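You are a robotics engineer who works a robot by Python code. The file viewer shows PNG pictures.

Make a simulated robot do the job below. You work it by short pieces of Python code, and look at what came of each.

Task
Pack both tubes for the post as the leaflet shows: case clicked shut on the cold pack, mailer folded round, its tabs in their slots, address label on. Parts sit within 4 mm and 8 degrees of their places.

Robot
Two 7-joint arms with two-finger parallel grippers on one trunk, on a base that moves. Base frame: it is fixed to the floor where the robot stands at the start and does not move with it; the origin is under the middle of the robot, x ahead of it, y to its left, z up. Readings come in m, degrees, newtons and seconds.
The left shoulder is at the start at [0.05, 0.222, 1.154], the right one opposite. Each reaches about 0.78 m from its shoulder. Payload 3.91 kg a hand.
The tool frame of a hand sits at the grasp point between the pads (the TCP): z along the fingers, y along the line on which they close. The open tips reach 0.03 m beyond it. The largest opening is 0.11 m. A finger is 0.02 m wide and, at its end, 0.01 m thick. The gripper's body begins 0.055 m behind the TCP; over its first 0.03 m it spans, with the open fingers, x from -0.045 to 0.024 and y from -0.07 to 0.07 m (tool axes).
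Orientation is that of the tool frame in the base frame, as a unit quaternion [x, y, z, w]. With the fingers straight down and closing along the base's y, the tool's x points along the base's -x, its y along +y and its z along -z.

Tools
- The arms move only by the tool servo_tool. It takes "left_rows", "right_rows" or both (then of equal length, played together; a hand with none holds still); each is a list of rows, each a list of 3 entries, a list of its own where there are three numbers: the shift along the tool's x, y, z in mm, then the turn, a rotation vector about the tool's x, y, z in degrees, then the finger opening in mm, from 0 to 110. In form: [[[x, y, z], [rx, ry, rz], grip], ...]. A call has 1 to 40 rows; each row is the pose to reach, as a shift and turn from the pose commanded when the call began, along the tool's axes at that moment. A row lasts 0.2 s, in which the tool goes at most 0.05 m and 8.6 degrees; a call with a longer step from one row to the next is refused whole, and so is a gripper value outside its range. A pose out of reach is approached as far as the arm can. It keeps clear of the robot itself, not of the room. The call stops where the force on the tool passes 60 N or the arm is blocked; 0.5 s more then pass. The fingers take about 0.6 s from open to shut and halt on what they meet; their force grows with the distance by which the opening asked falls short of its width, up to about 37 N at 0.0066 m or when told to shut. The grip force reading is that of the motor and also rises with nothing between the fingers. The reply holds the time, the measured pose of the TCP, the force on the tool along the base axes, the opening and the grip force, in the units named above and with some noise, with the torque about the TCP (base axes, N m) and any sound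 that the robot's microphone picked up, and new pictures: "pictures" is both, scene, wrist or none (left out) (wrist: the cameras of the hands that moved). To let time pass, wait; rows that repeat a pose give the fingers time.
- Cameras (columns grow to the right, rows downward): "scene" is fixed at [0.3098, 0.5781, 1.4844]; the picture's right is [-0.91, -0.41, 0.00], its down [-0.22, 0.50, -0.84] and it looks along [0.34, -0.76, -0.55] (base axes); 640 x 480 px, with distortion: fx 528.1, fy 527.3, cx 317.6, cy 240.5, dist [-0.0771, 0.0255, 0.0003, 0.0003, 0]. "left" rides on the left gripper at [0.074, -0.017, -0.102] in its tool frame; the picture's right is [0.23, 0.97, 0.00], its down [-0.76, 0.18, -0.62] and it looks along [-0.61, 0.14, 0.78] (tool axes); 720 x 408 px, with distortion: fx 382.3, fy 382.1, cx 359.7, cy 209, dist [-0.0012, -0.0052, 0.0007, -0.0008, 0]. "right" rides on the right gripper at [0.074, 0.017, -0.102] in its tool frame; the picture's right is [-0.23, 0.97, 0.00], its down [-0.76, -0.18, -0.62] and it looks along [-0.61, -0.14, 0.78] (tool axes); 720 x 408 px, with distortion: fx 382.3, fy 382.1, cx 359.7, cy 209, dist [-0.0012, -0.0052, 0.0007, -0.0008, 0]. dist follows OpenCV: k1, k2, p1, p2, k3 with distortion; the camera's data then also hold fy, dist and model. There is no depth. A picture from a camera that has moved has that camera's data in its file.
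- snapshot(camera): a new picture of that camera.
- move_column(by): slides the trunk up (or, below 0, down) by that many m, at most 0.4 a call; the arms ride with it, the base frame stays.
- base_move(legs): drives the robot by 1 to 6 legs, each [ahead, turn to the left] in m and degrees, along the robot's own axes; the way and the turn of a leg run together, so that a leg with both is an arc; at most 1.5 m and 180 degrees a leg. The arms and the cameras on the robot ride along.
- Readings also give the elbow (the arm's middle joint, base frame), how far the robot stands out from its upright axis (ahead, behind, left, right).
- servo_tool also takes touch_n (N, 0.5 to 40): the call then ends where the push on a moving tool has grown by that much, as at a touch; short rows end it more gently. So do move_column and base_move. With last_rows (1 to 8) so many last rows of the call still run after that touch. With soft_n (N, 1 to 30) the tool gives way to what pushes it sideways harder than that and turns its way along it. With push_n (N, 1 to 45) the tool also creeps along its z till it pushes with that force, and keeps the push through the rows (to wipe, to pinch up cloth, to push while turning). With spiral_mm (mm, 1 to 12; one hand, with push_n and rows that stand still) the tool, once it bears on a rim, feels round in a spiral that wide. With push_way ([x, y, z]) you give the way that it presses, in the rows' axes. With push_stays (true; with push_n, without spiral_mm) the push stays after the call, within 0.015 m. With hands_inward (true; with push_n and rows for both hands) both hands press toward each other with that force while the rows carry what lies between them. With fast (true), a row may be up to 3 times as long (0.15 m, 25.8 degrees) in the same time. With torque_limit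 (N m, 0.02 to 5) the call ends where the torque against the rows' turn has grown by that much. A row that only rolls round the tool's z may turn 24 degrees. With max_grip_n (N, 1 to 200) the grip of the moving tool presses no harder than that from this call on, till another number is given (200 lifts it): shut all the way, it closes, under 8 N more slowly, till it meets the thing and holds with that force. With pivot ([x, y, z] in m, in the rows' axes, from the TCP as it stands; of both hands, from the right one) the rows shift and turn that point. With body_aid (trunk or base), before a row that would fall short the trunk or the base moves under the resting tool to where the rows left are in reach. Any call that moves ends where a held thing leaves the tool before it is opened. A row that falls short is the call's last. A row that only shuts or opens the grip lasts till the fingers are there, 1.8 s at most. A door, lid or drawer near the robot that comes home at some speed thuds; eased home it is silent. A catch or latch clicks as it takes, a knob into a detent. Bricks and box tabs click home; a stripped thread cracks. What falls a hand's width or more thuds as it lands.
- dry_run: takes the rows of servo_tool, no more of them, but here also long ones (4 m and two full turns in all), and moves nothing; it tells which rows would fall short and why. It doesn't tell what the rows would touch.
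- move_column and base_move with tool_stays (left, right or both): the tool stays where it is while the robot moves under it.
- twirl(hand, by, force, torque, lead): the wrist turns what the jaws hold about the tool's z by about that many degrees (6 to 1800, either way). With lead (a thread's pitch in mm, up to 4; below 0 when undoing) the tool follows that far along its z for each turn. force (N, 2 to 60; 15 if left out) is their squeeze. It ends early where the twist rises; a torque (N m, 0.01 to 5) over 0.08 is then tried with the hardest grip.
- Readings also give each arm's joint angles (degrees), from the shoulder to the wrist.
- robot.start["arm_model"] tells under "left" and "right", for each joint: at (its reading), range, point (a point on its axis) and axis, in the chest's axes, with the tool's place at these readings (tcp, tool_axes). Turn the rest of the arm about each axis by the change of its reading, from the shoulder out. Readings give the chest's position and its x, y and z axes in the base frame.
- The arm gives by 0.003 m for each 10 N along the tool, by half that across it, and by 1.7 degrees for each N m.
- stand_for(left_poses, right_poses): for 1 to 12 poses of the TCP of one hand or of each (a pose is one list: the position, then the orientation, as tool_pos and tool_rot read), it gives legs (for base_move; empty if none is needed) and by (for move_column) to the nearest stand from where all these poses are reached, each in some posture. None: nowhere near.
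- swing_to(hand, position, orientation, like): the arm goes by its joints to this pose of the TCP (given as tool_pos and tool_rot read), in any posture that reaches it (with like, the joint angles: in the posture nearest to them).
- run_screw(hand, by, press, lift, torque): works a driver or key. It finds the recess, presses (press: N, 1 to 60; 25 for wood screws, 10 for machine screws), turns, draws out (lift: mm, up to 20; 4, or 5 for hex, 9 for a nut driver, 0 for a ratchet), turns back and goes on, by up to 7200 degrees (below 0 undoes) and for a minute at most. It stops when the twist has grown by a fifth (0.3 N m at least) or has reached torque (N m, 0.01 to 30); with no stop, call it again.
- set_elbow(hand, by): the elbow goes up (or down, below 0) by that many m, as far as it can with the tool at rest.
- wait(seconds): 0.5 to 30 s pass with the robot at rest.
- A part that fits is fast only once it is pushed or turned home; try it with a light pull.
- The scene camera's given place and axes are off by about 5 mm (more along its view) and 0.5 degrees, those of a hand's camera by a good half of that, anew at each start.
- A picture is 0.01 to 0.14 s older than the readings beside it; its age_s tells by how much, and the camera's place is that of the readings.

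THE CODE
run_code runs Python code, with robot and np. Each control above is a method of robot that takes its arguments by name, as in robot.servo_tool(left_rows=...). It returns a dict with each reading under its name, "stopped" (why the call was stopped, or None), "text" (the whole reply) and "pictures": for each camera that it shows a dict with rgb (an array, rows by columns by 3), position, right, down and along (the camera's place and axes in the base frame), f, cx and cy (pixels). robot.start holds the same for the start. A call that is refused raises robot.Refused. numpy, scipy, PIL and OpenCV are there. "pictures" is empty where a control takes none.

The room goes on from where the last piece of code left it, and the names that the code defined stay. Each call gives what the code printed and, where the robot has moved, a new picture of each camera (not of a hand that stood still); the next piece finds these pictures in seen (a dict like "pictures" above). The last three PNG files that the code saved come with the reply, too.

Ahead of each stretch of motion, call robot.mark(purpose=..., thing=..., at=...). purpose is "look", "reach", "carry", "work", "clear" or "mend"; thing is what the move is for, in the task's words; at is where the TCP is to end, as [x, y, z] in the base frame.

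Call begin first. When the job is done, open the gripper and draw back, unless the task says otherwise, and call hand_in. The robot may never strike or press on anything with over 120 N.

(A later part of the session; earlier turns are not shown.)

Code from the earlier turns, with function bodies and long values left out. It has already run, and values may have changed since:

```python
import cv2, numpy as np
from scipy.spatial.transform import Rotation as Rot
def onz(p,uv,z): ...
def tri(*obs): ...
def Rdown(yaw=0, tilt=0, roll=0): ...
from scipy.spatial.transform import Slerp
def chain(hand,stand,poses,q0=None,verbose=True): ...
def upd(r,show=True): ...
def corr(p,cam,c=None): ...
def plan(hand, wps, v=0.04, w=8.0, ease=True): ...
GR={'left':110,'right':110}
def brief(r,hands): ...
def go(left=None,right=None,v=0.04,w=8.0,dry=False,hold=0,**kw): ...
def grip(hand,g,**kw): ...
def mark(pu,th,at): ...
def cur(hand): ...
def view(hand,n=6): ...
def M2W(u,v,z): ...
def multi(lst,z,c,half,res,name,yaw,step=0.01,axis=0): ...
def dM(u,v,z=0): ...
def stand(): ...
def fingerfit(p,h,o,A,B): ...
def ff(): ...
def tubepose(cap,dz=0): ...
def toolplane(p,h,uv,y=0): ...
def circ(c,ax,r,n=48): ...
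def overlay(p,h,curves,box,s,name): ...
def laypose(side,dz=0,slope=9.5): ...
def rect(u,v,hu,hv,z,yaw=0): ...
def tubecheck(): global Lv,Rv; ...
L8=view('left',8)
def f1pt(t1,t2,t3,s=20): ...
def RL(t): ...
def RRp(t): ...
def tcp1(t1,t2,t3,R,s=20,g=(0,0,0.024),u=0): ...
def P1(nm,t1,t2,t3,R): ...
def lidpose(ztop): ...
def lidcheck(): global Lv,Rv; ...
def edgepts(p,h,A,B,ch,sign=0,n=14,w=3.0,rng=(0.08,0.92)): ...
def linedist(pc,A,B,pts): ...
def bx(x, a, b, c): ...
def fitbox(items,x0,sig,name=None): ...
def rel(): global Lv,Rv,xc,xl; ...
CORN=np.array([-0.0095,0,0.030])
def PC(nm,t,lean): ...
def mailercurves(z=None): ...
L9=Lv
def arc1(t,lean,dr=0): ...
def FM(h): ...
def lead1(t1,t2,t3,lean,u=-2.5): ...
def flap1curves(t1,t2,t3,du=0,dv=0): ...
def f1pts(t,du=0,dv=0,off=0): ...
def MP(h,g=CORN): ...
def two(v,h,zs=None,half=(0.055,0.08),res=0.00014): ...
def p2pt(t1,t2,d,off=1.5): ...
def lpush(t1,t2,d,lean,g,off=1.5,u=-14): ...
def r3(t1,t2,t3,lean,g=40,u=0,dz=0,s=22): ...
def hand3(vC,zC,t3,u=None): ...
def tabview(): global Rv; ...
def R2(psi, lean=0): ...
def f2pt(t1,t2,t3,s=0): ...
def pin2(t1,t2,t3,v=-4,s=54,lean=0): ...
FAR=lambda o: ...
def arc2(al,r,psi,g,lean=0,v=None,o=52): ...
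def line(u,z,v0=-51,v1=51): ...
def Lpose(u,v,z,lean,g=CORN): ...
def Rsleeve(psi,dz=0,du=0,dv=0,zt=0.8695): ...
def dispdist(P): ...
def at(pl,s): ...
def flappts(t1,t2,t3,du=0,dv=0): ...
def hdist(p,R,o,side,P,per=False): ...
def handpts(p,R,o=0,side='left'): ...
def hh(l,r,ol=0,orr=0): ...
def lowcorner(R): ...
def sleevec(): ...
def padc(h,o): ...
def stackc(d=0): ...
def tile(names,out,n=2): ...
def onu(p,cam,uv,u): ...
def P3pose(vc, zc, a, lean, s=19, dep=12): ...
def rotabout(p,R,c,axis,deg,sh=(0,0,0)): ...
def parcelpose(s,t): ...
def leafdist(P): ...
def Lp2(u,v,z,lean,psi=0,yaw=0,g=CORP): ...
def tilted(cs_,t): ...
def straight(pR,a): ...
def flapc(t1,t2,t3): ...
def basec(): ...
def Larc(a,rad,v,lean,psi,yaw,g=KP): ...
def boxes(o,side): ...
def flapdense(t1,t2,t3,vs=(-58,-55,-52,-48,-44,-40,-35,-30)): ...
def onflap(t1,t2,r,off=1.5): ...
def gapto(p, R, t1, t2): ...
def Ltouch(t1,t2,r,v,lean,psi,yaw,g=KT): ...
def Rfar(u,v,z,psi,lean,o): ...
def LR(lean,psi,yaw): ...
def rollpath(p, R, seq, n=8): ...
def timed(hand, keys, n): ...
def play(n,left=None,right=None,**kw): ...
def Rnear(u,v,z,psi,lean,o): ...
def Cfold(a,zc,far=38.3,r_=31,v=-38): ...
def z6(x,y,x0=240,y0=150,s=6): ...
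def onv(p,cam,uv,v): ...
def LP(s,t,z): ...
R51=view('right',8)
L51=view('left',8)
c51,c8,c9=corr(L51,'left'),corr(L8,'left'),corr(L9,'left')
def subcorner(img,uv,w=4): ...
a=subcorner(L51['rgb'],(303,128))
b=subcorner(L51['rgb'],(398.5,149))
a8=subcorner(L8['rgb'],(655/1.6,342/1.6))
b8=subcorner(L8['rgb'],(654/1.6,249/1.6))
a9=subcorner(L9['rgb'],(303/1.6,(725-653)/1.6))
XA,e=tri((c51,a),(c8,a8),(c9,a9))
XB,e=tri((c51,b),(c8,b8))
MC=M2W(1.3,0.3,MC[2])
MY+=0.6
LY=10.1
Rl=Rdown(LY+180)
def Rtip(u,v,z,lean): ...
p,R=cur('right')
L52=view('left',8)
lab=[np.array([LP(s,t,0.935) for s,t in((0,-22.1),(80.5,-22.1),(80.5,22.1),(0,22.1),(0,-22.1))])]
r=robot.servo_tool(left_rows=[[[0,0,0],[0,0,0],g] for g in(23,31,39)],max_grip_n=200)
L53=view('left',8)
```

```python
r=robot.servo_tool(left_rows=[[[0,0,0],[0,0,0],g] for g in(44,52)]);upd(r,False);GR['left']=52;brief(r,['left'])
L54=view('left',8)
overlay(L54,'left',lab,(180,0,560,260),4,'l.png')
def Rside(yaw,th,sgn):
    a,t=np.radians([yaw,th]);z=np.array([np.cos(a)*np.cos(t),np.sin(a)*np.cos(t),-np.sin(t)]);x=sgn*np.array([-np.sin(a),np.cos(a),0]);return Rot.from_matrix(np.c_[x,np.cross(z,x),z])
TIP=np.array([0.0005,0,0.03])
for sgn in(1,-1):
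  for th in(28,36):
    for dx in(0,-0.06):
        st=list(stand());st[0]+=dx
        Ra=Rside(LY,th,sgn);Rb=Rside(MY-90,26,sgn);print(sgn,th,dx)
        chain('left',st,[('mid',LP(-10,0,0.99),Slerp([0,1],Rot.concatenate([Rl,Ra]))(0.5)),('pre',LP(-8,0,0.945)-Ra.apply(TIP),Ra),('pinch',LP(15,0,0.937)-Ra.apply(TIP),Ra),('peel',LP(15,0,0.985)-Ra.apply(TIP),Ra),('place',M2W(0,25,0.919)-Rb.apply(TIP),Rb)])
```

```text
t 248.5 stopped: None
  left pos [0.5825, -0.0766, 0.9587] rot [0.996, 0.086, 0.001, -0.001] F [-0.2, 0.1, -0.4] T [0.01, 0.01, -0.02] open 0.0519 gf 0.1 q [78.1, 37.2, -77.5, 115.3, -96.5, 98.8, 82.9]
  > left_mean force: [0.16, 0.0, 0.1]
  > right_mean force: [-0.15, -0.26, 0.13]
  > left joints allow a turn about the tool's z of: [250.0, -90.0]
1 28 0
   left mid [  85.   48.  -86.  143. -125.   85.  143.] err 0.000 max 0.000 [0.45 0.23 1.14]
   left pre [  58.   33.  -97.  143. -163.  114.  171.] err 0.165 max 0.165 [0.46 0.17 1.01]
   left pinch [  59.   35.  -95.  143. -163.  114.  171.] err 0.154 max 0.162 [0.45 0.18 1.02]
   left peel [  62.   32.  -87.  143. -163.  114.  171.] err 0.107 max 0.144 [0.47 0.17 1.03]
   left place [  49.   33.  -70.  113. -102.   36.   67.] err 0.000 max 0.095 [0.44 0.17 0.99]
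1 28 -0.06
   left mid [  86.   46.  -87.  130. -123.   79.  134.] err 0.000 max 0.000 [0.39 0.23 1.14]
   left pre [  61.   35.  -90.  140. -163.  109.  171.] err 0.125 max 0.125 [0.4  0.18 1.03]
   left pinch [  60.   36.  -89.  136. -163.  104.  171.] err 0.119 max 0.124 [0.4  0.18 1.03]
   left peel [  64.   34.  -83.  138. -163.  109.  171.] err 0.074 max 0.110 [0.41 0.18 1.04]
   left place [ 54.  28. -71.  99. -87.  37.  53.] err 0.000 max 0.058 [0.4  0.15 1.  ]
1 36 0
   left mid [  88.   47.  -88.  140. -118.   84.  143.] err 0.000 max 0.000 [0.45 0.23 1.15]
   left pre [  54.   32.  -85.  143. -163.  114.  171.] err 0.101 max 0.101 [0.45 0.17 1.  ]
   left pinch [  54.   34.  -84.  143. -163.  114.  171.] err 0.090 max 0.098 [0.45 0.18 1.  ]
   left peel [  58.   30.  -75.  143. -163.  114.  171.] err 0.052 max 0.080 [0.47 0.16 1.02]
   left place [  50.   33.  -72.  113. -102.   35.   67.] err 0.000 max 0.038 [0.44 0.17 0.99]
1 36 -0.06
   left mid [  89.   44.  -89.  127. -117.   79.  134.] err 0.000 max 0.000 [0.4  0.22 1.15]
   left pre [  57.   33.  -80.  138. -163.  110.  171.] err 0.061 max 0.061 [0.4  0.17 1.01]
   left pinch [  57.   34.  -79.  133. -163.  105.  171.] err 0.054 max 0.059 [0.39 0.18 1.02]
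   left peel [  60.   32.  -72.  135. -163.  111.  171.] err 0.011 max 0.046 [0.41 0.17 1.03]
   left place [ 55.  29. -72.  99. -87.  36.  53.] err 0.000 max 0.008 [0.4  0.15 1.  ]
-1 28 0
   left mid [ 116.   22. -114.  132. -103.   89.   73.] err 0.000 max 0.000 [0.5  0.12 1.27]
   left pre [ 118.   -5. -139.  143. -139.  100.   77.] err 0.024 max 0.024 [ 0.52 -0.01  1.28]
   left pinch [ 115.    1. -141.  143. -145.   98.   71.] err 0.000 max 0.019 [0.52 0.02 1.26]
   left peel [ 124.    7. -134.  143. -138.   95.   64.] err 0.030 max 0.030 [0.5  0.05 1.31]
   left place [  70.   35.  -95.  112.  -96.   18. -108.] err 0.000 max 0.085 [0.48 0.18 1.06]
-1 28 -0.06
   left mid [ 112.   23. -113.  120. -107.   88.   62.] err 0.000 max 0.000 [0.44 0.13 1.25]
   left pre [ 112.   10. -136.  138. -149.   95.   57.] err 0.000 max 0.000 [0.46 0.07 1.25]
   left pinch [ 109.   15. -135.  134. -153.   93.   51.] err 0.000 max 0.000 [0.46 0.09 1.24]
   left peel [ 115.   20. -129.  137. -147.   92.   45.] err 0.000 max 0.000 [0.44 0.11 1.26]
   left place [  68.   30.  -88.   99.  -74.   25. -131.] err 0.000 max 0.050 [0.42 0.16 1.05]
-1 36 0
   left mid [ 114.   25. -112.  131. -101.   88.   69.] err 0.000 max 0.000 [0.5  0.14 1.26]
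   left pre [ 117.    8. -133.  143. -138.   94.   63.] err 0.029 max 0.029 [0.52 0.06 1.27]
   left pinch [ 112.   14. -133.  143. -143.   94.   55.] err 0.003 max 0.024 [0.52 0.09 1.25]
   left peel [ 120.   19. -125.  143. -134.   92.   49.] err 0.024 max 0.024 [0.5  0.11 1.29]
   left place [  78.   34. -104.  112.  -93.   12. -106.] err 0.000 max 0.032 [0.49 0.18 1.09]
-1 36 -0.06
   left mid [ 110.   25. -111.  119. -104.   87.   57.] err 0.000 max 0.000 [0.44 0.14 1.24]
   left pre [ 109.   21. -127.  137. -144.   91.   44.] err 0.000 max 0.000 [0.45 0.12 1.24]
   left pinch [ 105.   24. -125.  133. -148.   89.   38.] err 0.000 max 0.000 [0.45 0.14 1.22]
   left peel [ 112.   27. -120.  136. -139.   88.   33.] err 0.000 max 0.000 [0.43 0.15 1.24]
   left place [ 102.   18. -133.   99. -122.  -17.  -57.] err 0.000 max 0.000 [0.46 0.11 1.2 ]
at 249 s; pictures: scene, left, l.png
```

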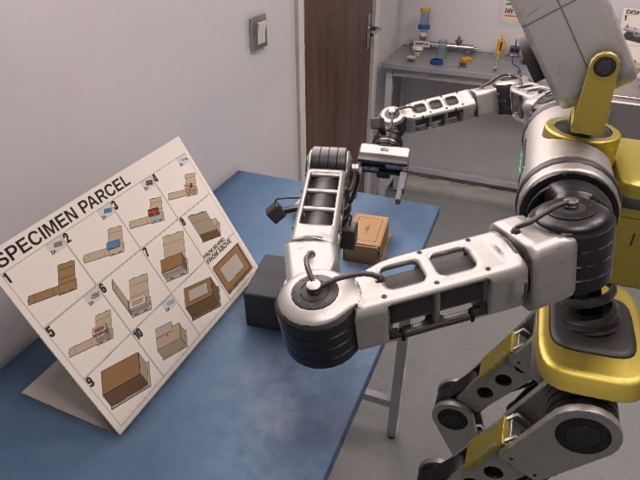

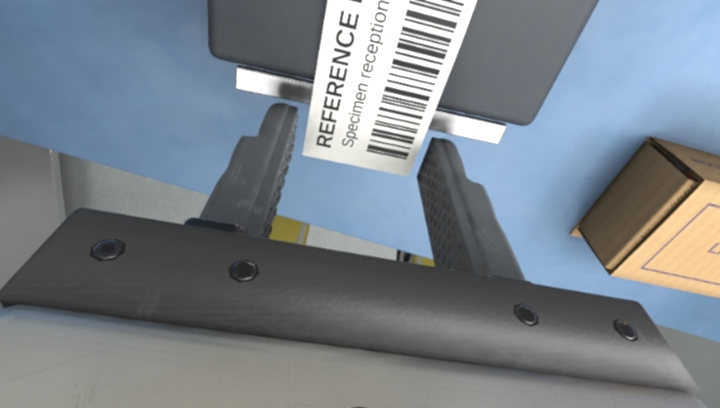

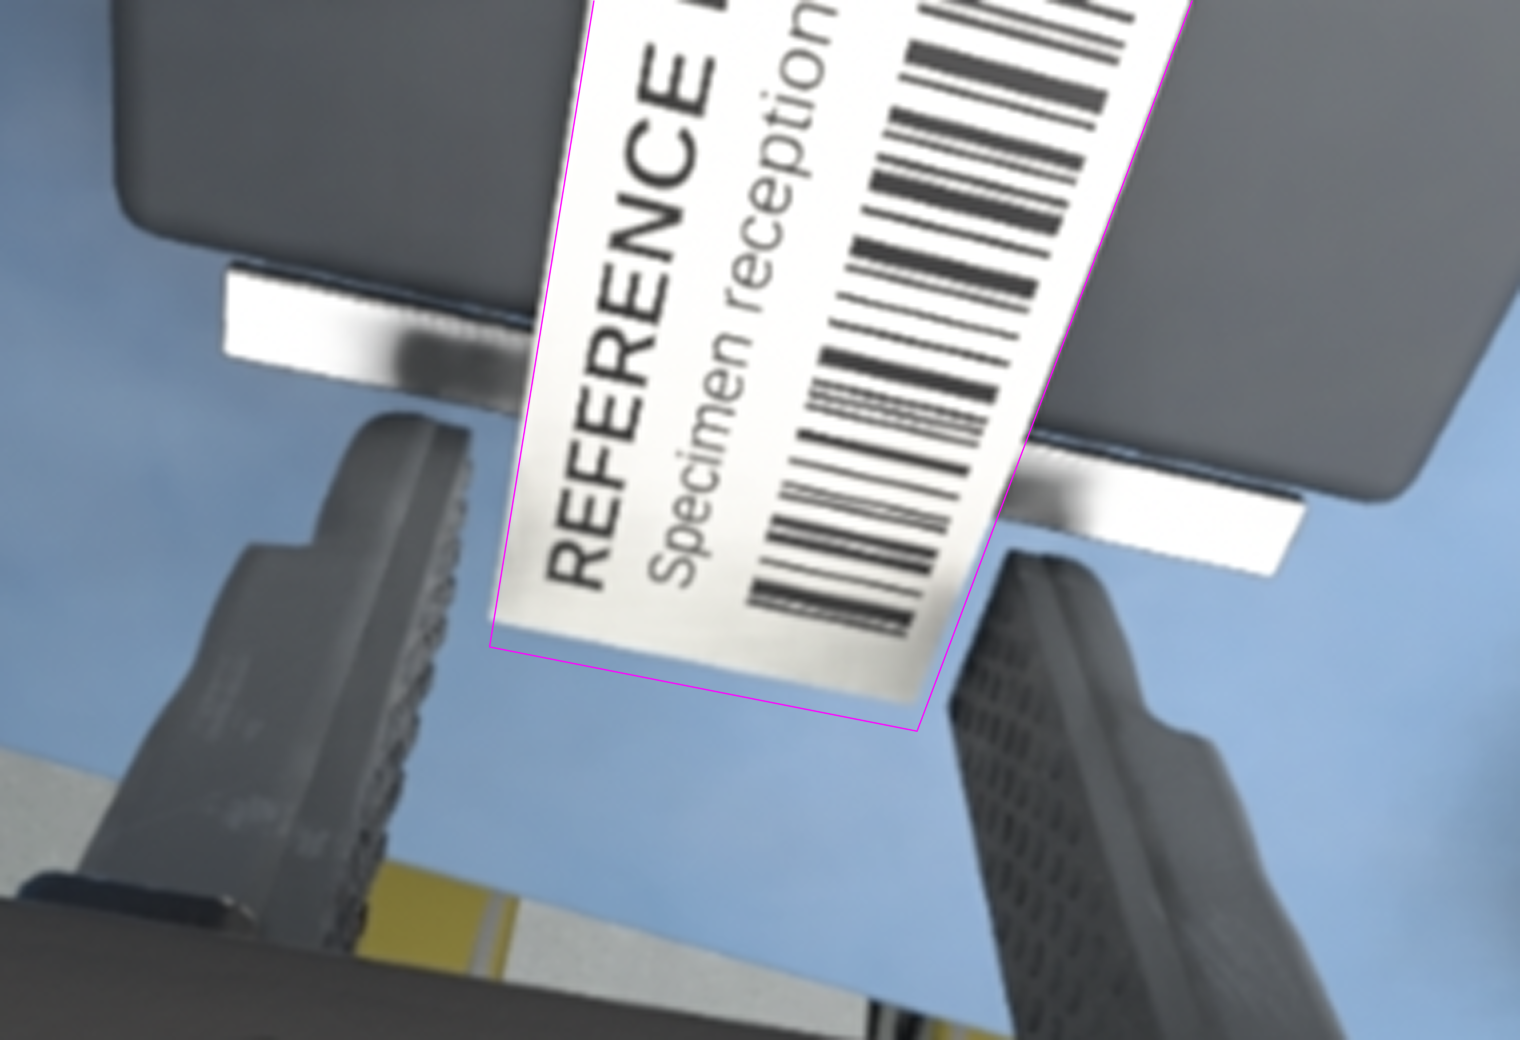

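```python
for sgn in(-1,1):
  for d in(0.08,0.12,0.15):
    th=30
    st=list(stand());st[0]-=d*np.cos(np.radians(st[2]));st[1]-=d*np.sin(np.radians(st[2]))
    Ra=Rside(LY,th,sgn);Rm=Rside(-35,28,sgn);Rb=Rside(MY-90,26,sgn);print(sgn,th,d)
    q0=chain('left',st,[('stay',*cur('left'))],verbose=False)
    chain('left',st,[('mid',LP(-25,0,0.97),Slerp([0,1],Rot.concatenate([Rl,Ra]))(0.5)),('pre',LP(-8,0,0.945)-Ra.apply(TIP),Ra),('peel',LP(15,0,0.985)-Ra.apply(TIP),Ra),('half',M2W(-10,130,0.985)-Rm.apply(TIP),Rm),('over',M2W(0,20,0.96)-Rb.apply(TIP),Rb),('place',M2W(0,25,0.919)-Rb.apply(TIP),Rb)],q0)
    if sgn<0: chain('right',st,[('stay',*cur('right')),('press',*Rtip(0,-30,0.908,-10)),('press',*Rtip(0,30,0.908,0))])
```

```text
-1 30 0.08
   left mid [ 108.   24. -113.  119. -110.   87.   61.] err 0.000 max 0.000 [0.43 0.13 1.23]
   left pre [ 109.   18. -132.  135. -151.   92.   47.] err 0.000 max 0.000 [0.44 0.1  1.24]
   left peel [ 112.   26. -125.  134. -147.   89.   36.] err 0.000 max 0.000 [0.42 0.14 1.25]
   left half [  72.   45.  -87.  135. -161.   58.  -23.] err 0.000 max 0.010 [0.37 0.22 1.08]
   left over [  67.   29.  -79.   97.  -76.   34. -128.] err 0.000 max 0.000 [0.41 0.15 1.05]
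   left place [  55.   27.  -69.   94.  -83.   39. -133.] err 0.000 max 0.000 [0.39 0.14 1.  ]
   right stay [ 62.  60. -71.  81. -40.  74. -89.] err 0.000 max 0.000 [ 0.36 -0.67  1.08]
   right press [ 87.  42. -91.  98. -86.  79. -39.] err 0.000 max 0.000 [ 0.44 -0.61  1.14]
   right press [ 93.  27. -99.  95. -88.  82. -27.] err 0.000 max 0.000 [ 0.48 -0.53  1.17]
-1 30 0.12
   left mid [ 105.   24. -111.  110. -111.   86.   53.] err 0.000 max 0.000 [0.39 0.12 1.22]
   left pre [ 106.   23. -128.  128. -153.   87.   38.] err 0.000 max 0.000 [0.39 0.12 1.22]
   left peel [ 108.   28. -121.  126. -149.   84.   28.] err 0.000 max 0.000 [0.38 0.15 1.23]
   left half [  72.   43.  -85.  127. -156.   52.  -28.] err 0.000 max 0.000 [0.33 0.21 1.08]
   left over [  66.   24.  -74.   86.  -72.   40. -136.] err 0.000 max 0.000 [0.38 0.13 1.04]
   left place [  53.   21.  -61.   83.  -82.   48. -140.] err 0.000 max 0.000 [0.35 0.11 0.99]
   right stay [ 66.  52. -72.  68. -41.  78. -91.] err 0.000 max 0.000 [ 0.36 -0.65  1.08]
   right press [ 89.  37. -94.  87. -83.  79. -46.] err 0.000 max 0.000 [ 0.42 -0.59  1.15]
   right press [ 93.  23. -99.  83. -86.  82. -35.] err 0.000 max 0.000 [ 0.44 -0.52  1.17]
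-1 30 0.15
   left mid [ 103.   23. -110.  103. -112.   84.   48.] err 0.000 max 0.000 [0.37 0.12 1.21]
   left pre [ 104.   25. -126.  122. -154.   83.   32.] err 0.000 max 0.000 [0.36 0.13 1.21]
   left peel [ 106.   29. -119.  120. -149.   80.   24.] err 0.000 max 0.000 [0.35 0.15 1.22]
   left half [  73.   42.  -84.  121. -153.   48.  -31.] err 0.000 max 0.000 [0.31 0.2  1.09]
   left over [  65.   20.  -69.   76.  -70.   46. -142.] err 0.000 max 0.000 [0.35 0.1  1.04]
   left place [  53.   16.  -55.   73.  -82.   53. -146.] err 0.000 max 0.000 [0.33 0.08 0.99]
   right stay [ 69.  45. -73.  56. -41.  83. -94.] err 0.000 max 0.000 [ 0.35 -0.62  1.08]
   right press [ 90.  33. -95.  77. -81.  79. -51.] err 0.000 max 0.000 [ 0.4  -0.57  1.15]
   right press [ 92.  19. -99.  74. -85.  83. -41.] err 0.000 max 0.000 [ 0.42 -0.5   1.16]
1 30 0.08
   left mid [  86.   46.  -91.  128. -124.   76.  134.] err 0.000 max 0.000 [0.37 0.22 1.14]
   left pre [  60.   36.  -86.  136. -163.  105.  171.] err 0.097 max 0.097 [0.38 0.18 1.03]
   left peel [  64.   35.  -79.  134. -163.  105.  171.] err 0.048 max 0.087 [0.39 0.18 1.05]
   left half [  38.   35.  -53.  135. -158.   68.  128.] err 0.000 max 0.036 [0.32 0.17 0.96]
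   left over [ 54.  25. -61.  97. -90.  47.  55.] err 0.000 max 0.000 [0.39 0.13 1.  ]
   left place [ 51.  26. -64.  94. -87.  43.  48.] err 0.000 max 0.000 [0.38 0.13 0.99]
1 30 0.12
   left mid [  87.   44.  -92.  119. -122.   72.  129.] err 0.000 max 0.000 [0.34 0.21 1.14]
   left pre [  62.   35.  -84.  129. -163.   98.  171.] err 0.076 max 0.076 [0.34 0.17 1.04]
   left peel [  66.   35.  -79.  126. -163.   98.  171.] err 0.031 max 0.067 [0.35 0.17 1.06]
   left half [  42.   34.  -52.  127. -153.   63.  124.] err 0.000 max 0.019 [0.3  0.17 0.97]
   left over [ 58.  21. -61.  86. -83.  49.  46.] err 0.000 max 0.000 [0.36 0.11 1.01]
   left place [ 55.  22. -64.  83. -80.  46.  40.] err 0.000 max 0.000 [0.36 0.11 1.  ]
1 30 0.15
   left mid [  88.   41.  -92.  112. -120.   69.  125.] err 0.000 max 0.000 [0.32 0.2  1.15]
   left pre [  63.   35.  -83.  123. -163.   93.  171.] err 0.062 max 0.062 [0.32 0.17 1.04]
   left peel [  68.   34.  -79.  120. -163.   93.  171.] err 0.020 max 0.053 [0.33 0.17 1.06]
   left half [  45.   33.  -52.  121. -150.   60.  122.] err 0.000 max 0.011 [0.28 0.16 0.98]
   left over [ 60.  18. -61.  77. -78.  50.  40.] err 0.000 max 0.000 [0.35 0.09 1.02]
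   left place [ 57.  18. -63.  74. -75.  48.  33.] err 0.000 max 0.000 [0.34 0.09 1.01]
at 249 s; pictures: none, as the robot has not moved
```

```python
TH=30;Ra=Rside(LY,TH,-1);sl=Slerp([0,1],Rot.concatenate([Rl,Ra]))
mark('reach','address label',LP(15,0,0.937)-Ra.apply(TIP))
r=go(left=[(LP(-18,0,0.938)-sl(0.04).apply(TIP),sl(0.04),52),(LP(-18,0,0.958)-sl(0.42).apply(TIP),sl(0.42),34)],v=0.02)
r=robot.base_move(legs=[[-0.14,0]],tool_stays='both');upd(r,False);brief(r,['left','right']);print(stand())
```

```text
t 250.6 stopped: None
  left pos [0.5449, -0.09, 0.9847] rot [0.95, -0.206, 0.152, -0.182] F [0.4, -1.0, 0.2] T [0.0, 0.01, 0.02] open 0.0354 gf 0.0 q [102.6, 25.1, -101.2, 131.5, -102.9, 99.2, 77.3]
  > left joints allow a turn about the tool's z of: [250.0, -100.0]
t 254.1 stopped: None
  left pos [0.5462, -0.0895, 0.9838] rot [0.95, -0.204, 0.151, -0.183] F [-0.8, -0.1, 0.7] T [-0.01, 0.0, -0.02] open 0.0354 gf 0.1 q [100.1, 24.0, -102.3, 102.6, -107.9, 90.8, 51.2]
  right pos [0.6095, -0.4101, 0.9524] rot [0.559, 0.65, 0.334, -0.391] F [-0.3, 0.1, -0.8] T [0.01, -0.01, 0.01] open 0.0855 gf 0.1 q [67.8, 46.6, -72.2, 59.4, -41.1, 81.4, -92.7]
(0.0734, -0.2224, 3.7, 1.1566)
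at 254 s; pictures: scene, left
```

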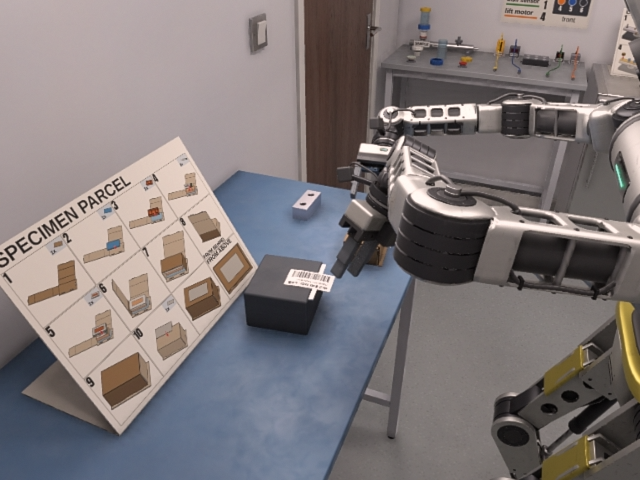

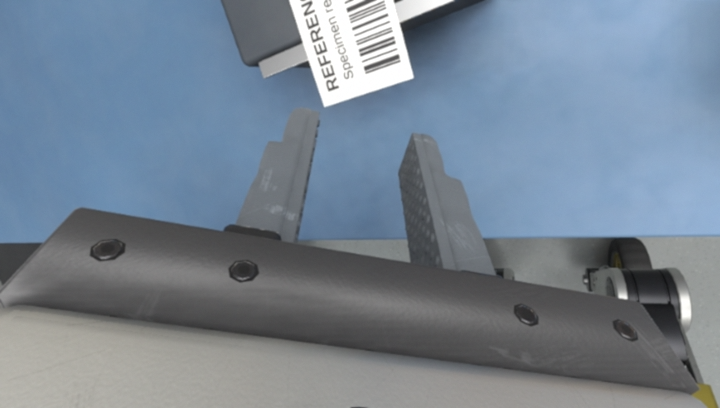

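```python
L55=view('left',8)
pre=LP(-8,0,0.938)-Ra.apply(TIP)
Lw=[(LP(-20,0,0.945)-sl(0.85).apply(TIP),sl(0.85),30),(pre,Ra,30)]
pl=plan('left',Lw);print([handpts(*at(pl,s),32)[:,2].min().round(3) for s in np.linspace(0,1,6)])
r=go(left=Lw,v=0.015)
L56=view('left',8);S56=view('scene',8)
overlay(L55,'left',lab,(180,0,560,260),2,'a.png');overlay(L56,'left',lab,(180,0,560,260),4,'l.png');overlay(S56,'scene',lab,(240,230,400,340),7,'s.png')
```

```text
[np.float64(0.946), np.float64(0.939), np.float64(0.932), np.float64(0.927), np.float64(0.922), np.float64(0.915)]
t 256.3 stopped: None
  left pos [0.5407, -0.0831, 0.9535] rot [0.665, -0.555, 0.323, -0.382] F [-0.2, -0.6, -0.5] T [0.0, 0.01, 0.03] open 0.0295 gf 0.2 q [104.4, 23.7, -128.6, 123.6, -155.0, 83.6, 36.5]
  > left joints allow a turn about the tool's z of: [230.0, -150.0]
at 256 s; pictures: scene, left, a.png, l.png, s.png
```

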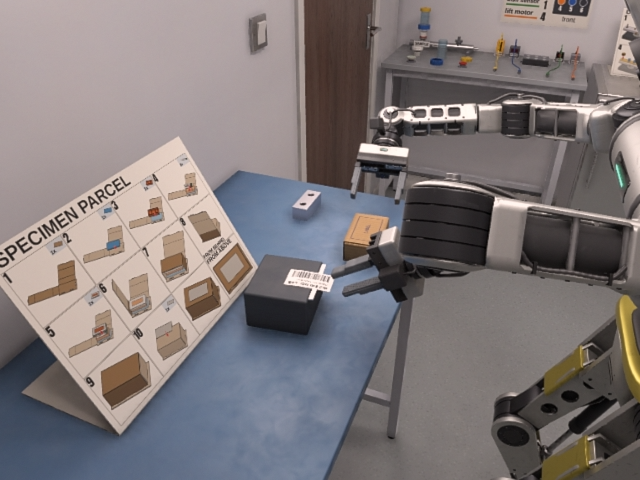

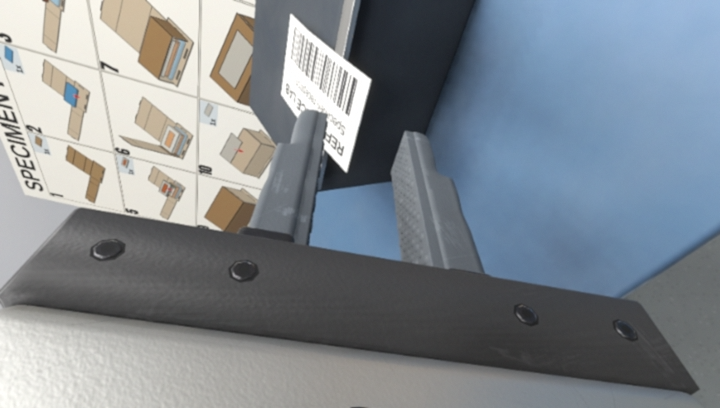

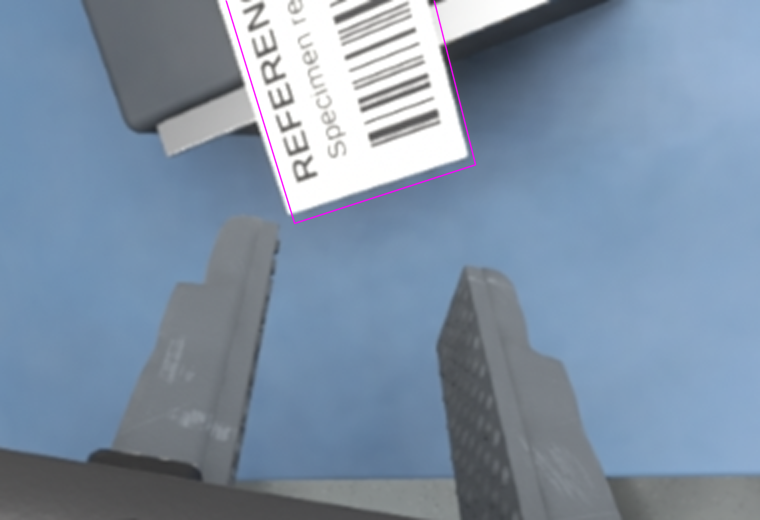

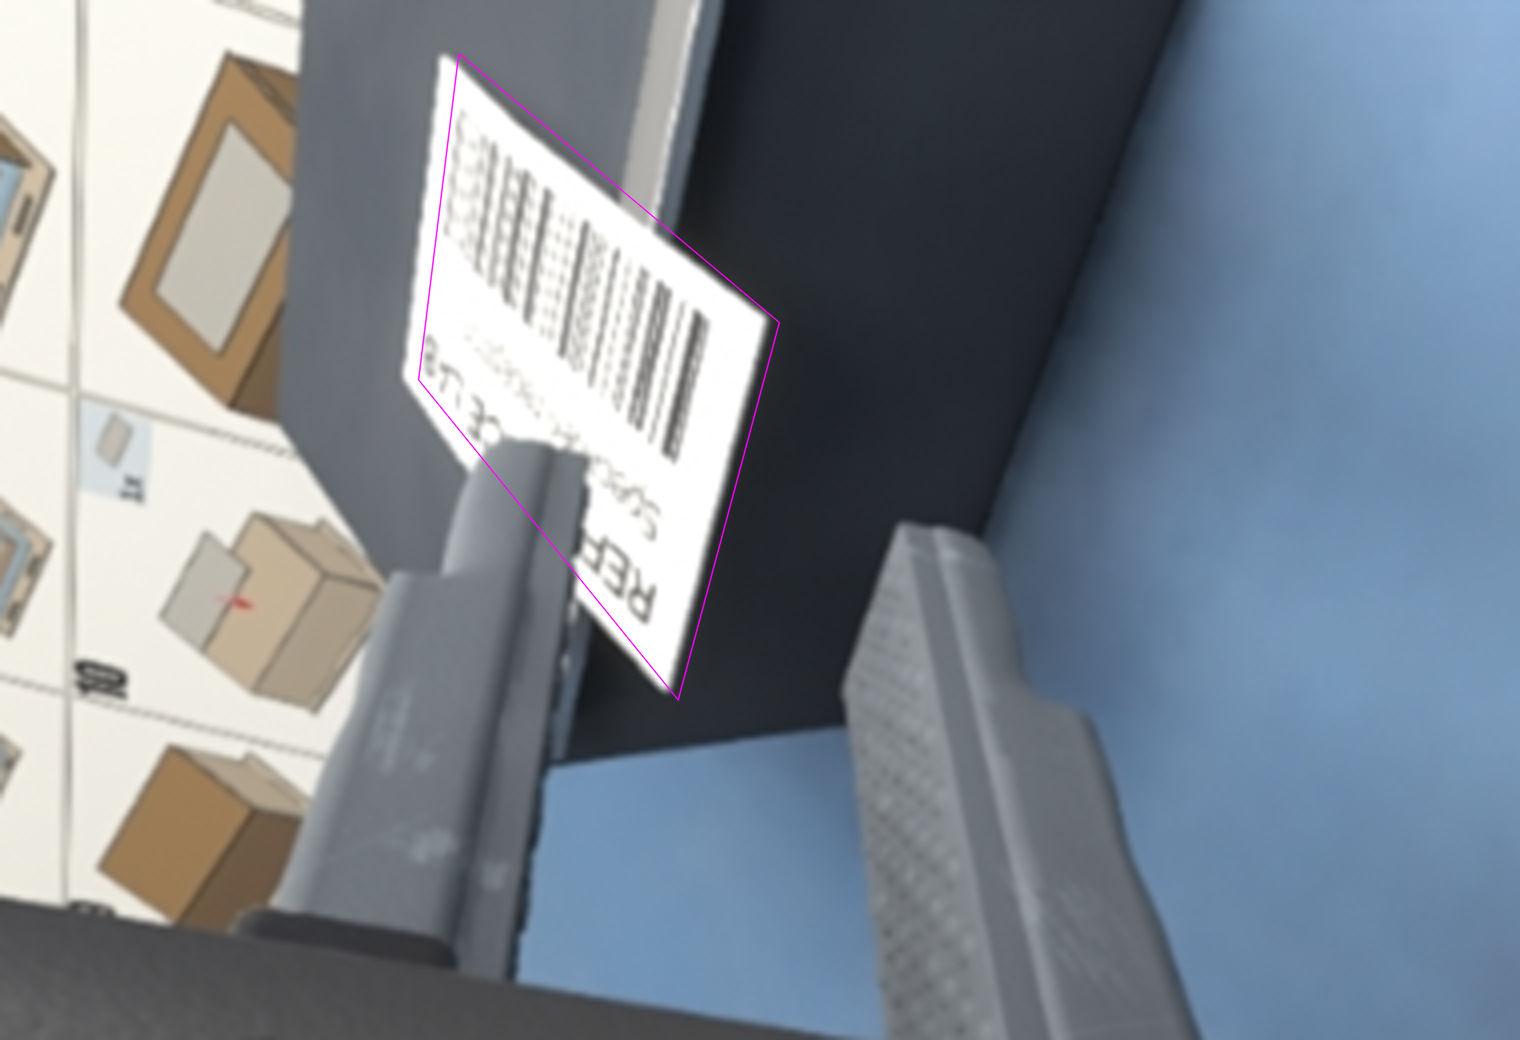

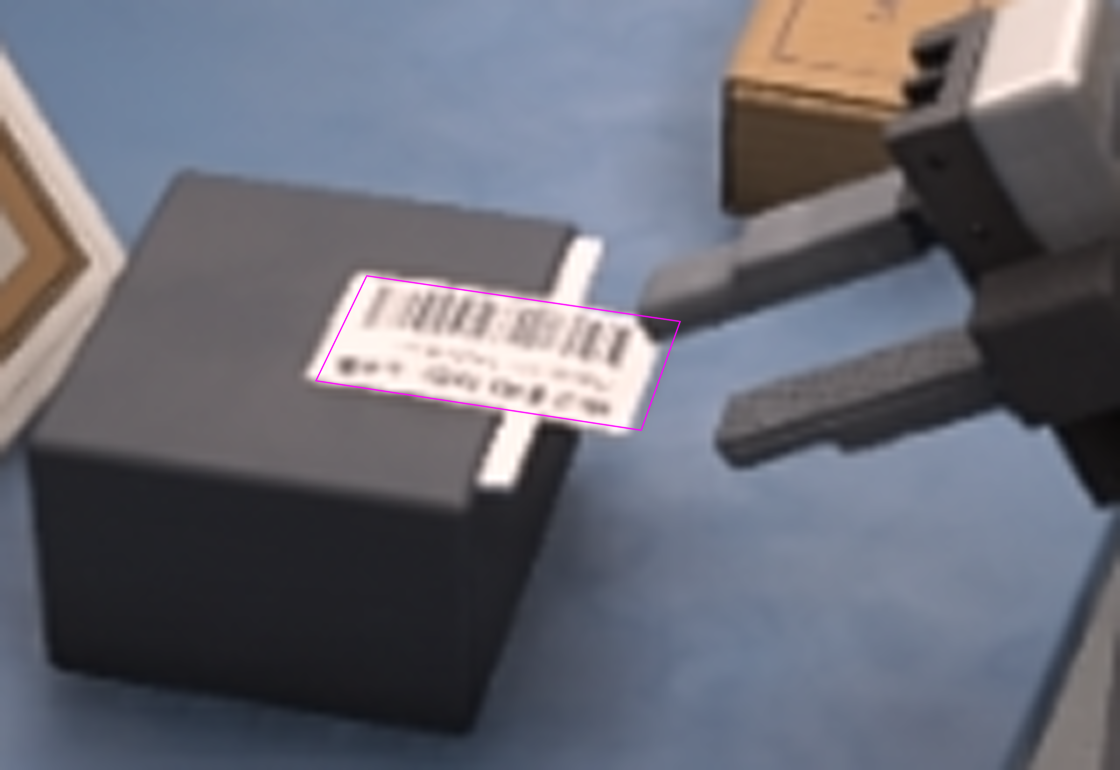

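```python
pin=LP(17.5,0.4,0.938)-Ra.apply(TIP)
r=go(left=[(pin,Ra,28)],v=0.010)
r=robot.servo_tool(left_rows=[[[0,0,0],[0,0,0],g] for g in(18,0)],max_grip_n=10);upd(r,False);GR['left']=0;brief(r,['left'])
print((cur('left')[0]-pin)*1000)
L57=view('left',8);S57=view('scene',8)
overlay(L57,'left',[],(180,0,560,260),4,'l.png');overlay(S57,'scene',lab,(240,230,400,340),7,'s.png')
```

```text
t 257.3 stopped: None
  left pos [0.5657, -0.0797, 0.9519] rot [0.664, -0.557, 0.32, -0.383] F [-0.4, 0.4, 0.0] T [0.0, -0.01, 0.03] open 0.0295 gf 0.1 q [104.4, 23.9, -128.3, 118.6, -154.3, 79.2, 33.6]
  > left joints allow a turn about the tool's z of: [220.0, -160.0]
t 259.5 stopped: None
  left pos [0.5662, -0.0797, 0.956] rot [0.662, -0.554, 0.323, -0.387] F [1.5, -0.3, 4.6] T [0.03, -0.21, 0.03] open 0.0006 gf 34.0 q [104.5, 24.0, -128.3, 118.7, -154.7, 79.6, 33.7]
  > left_mean force: [0.18, 0.11, 1.02]
  > right_mean force: [0.1, 0.08, -0.18]
  > left joints allow a turn about the tool's z of: [220.0, -160.0]
[ 0.519  -1.4571  2.7791]
at 260 s; pictures: scene, left, l.png, s.png
```

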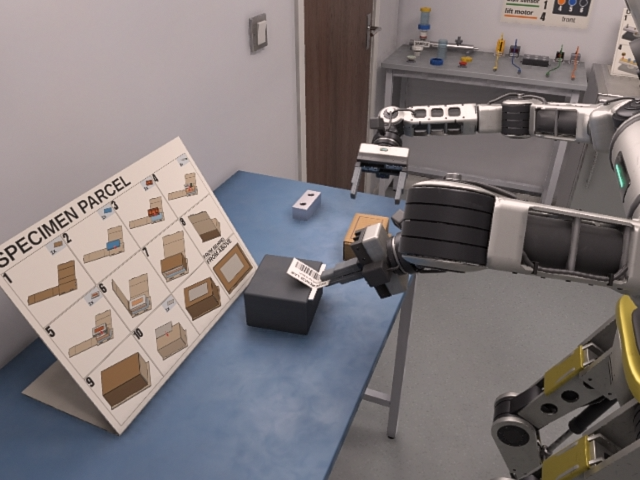

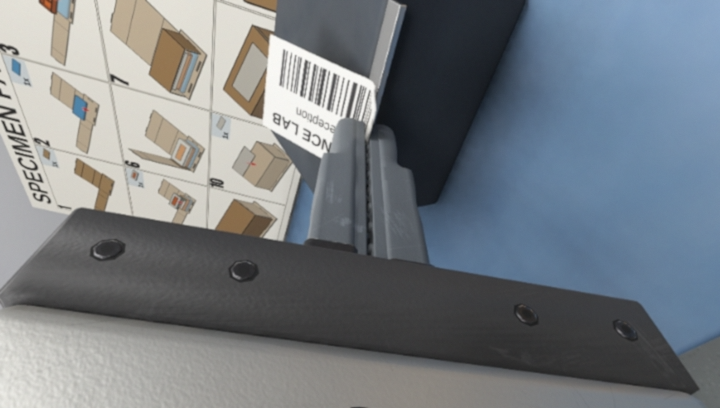

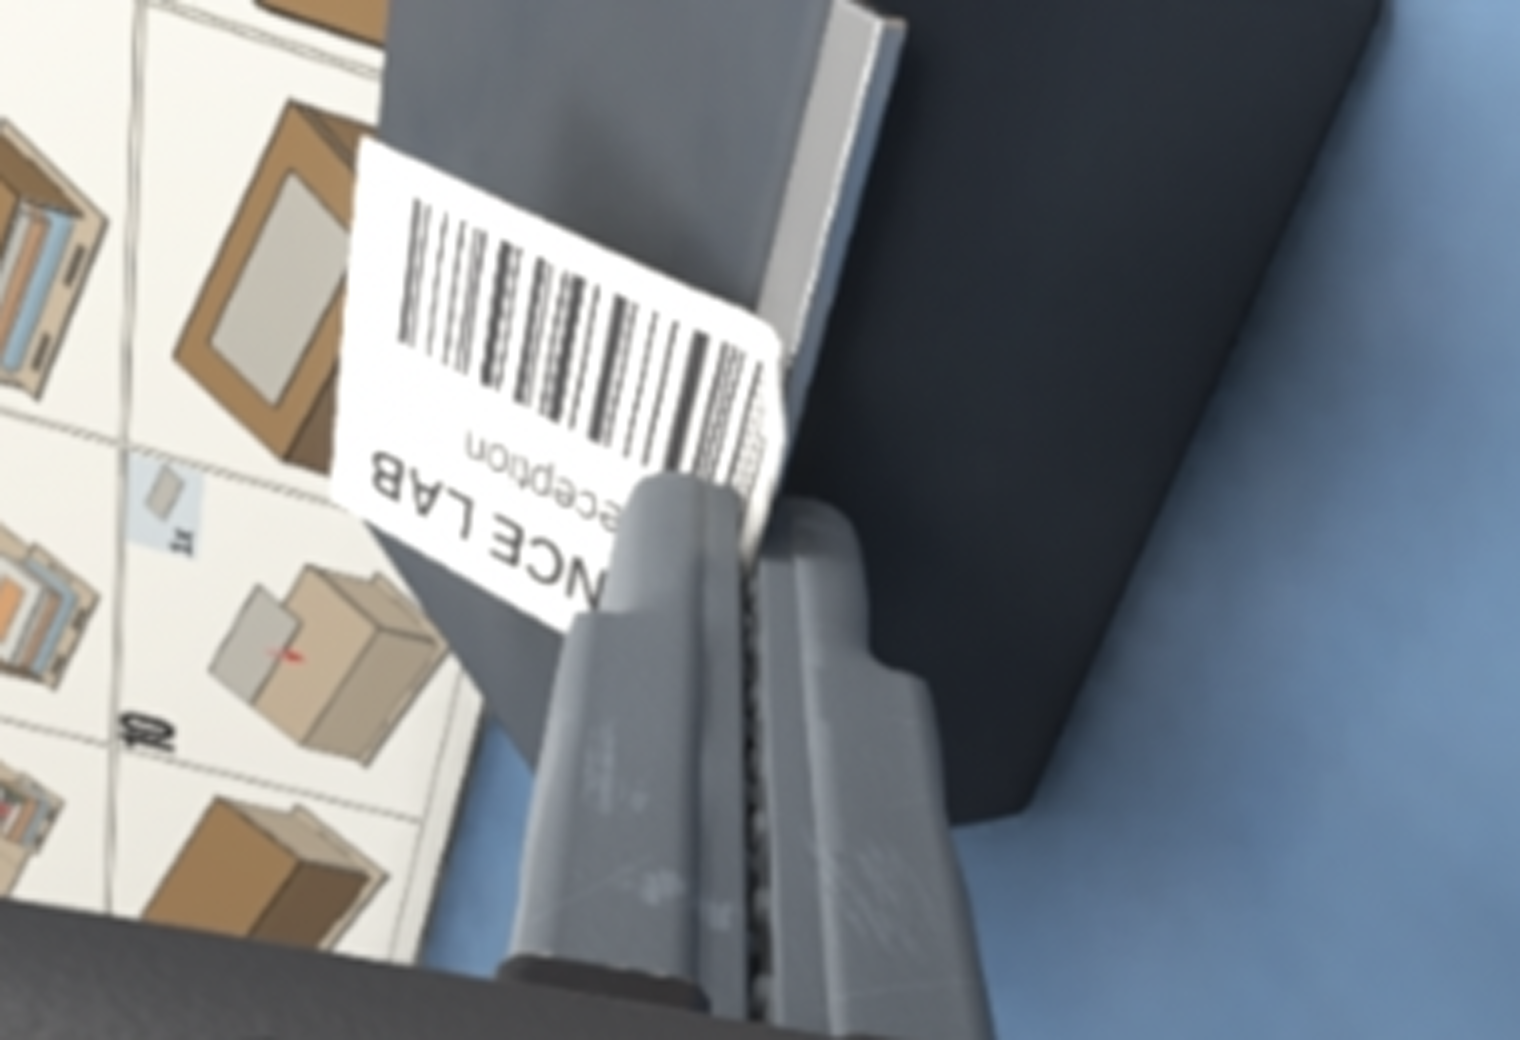

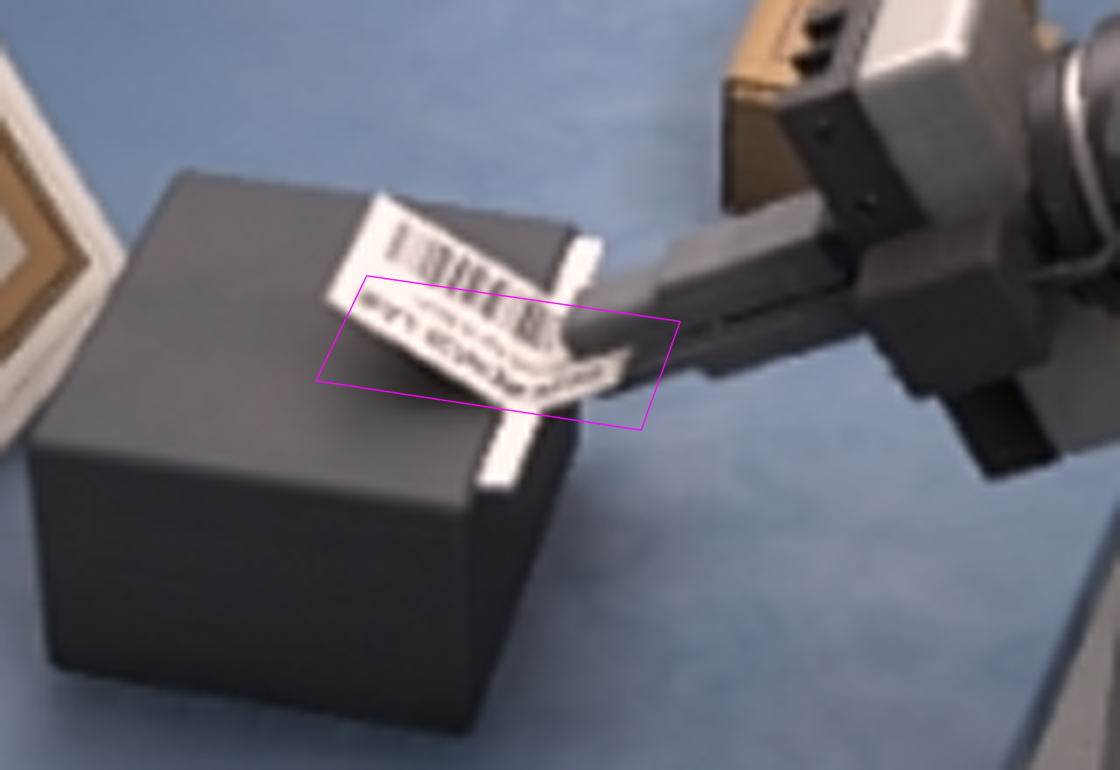

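```python
p,R=cur('left');Rb=Rside(MY-90,24,-1)
mark('carry','address label',M2W(0,25,0.922)-Rb.apply(TIP))
Ru=Rside(LY-8,27,-1)
r=go(left=[(p+(LP(-3,0,0.012)-LP(0,0,0)),Ra,0),(LP(2,-8,0.988)-Ru.apply(TIP),Ru,0)],v=0.012)
L58=view('left',8);S58=view('scene',8)
overlay(L58,'left',[],(180,0,560,260),4,'l.png');overlay(S58,'scene',[],(240,190,400,320),7,'s.png')
```

```text
t 261.1 stopped: None
  left pos [0.5506, -0.0867, 0.9971] rot [0.616, -0.593, 0.361, -0.373] F [0.7, -0.2, -0.3] T [-0.05, 0.01, 0.04] open 0.0006 gf 33.6 q [111.6, 29.1, -128.4, 126.8, -156.9, 75.3, 29.9]
  > left joints allow a turn about the tool's z of: [220.0, -160.0]
at 261 s; pictures: scene, left, l.png, s.png
```

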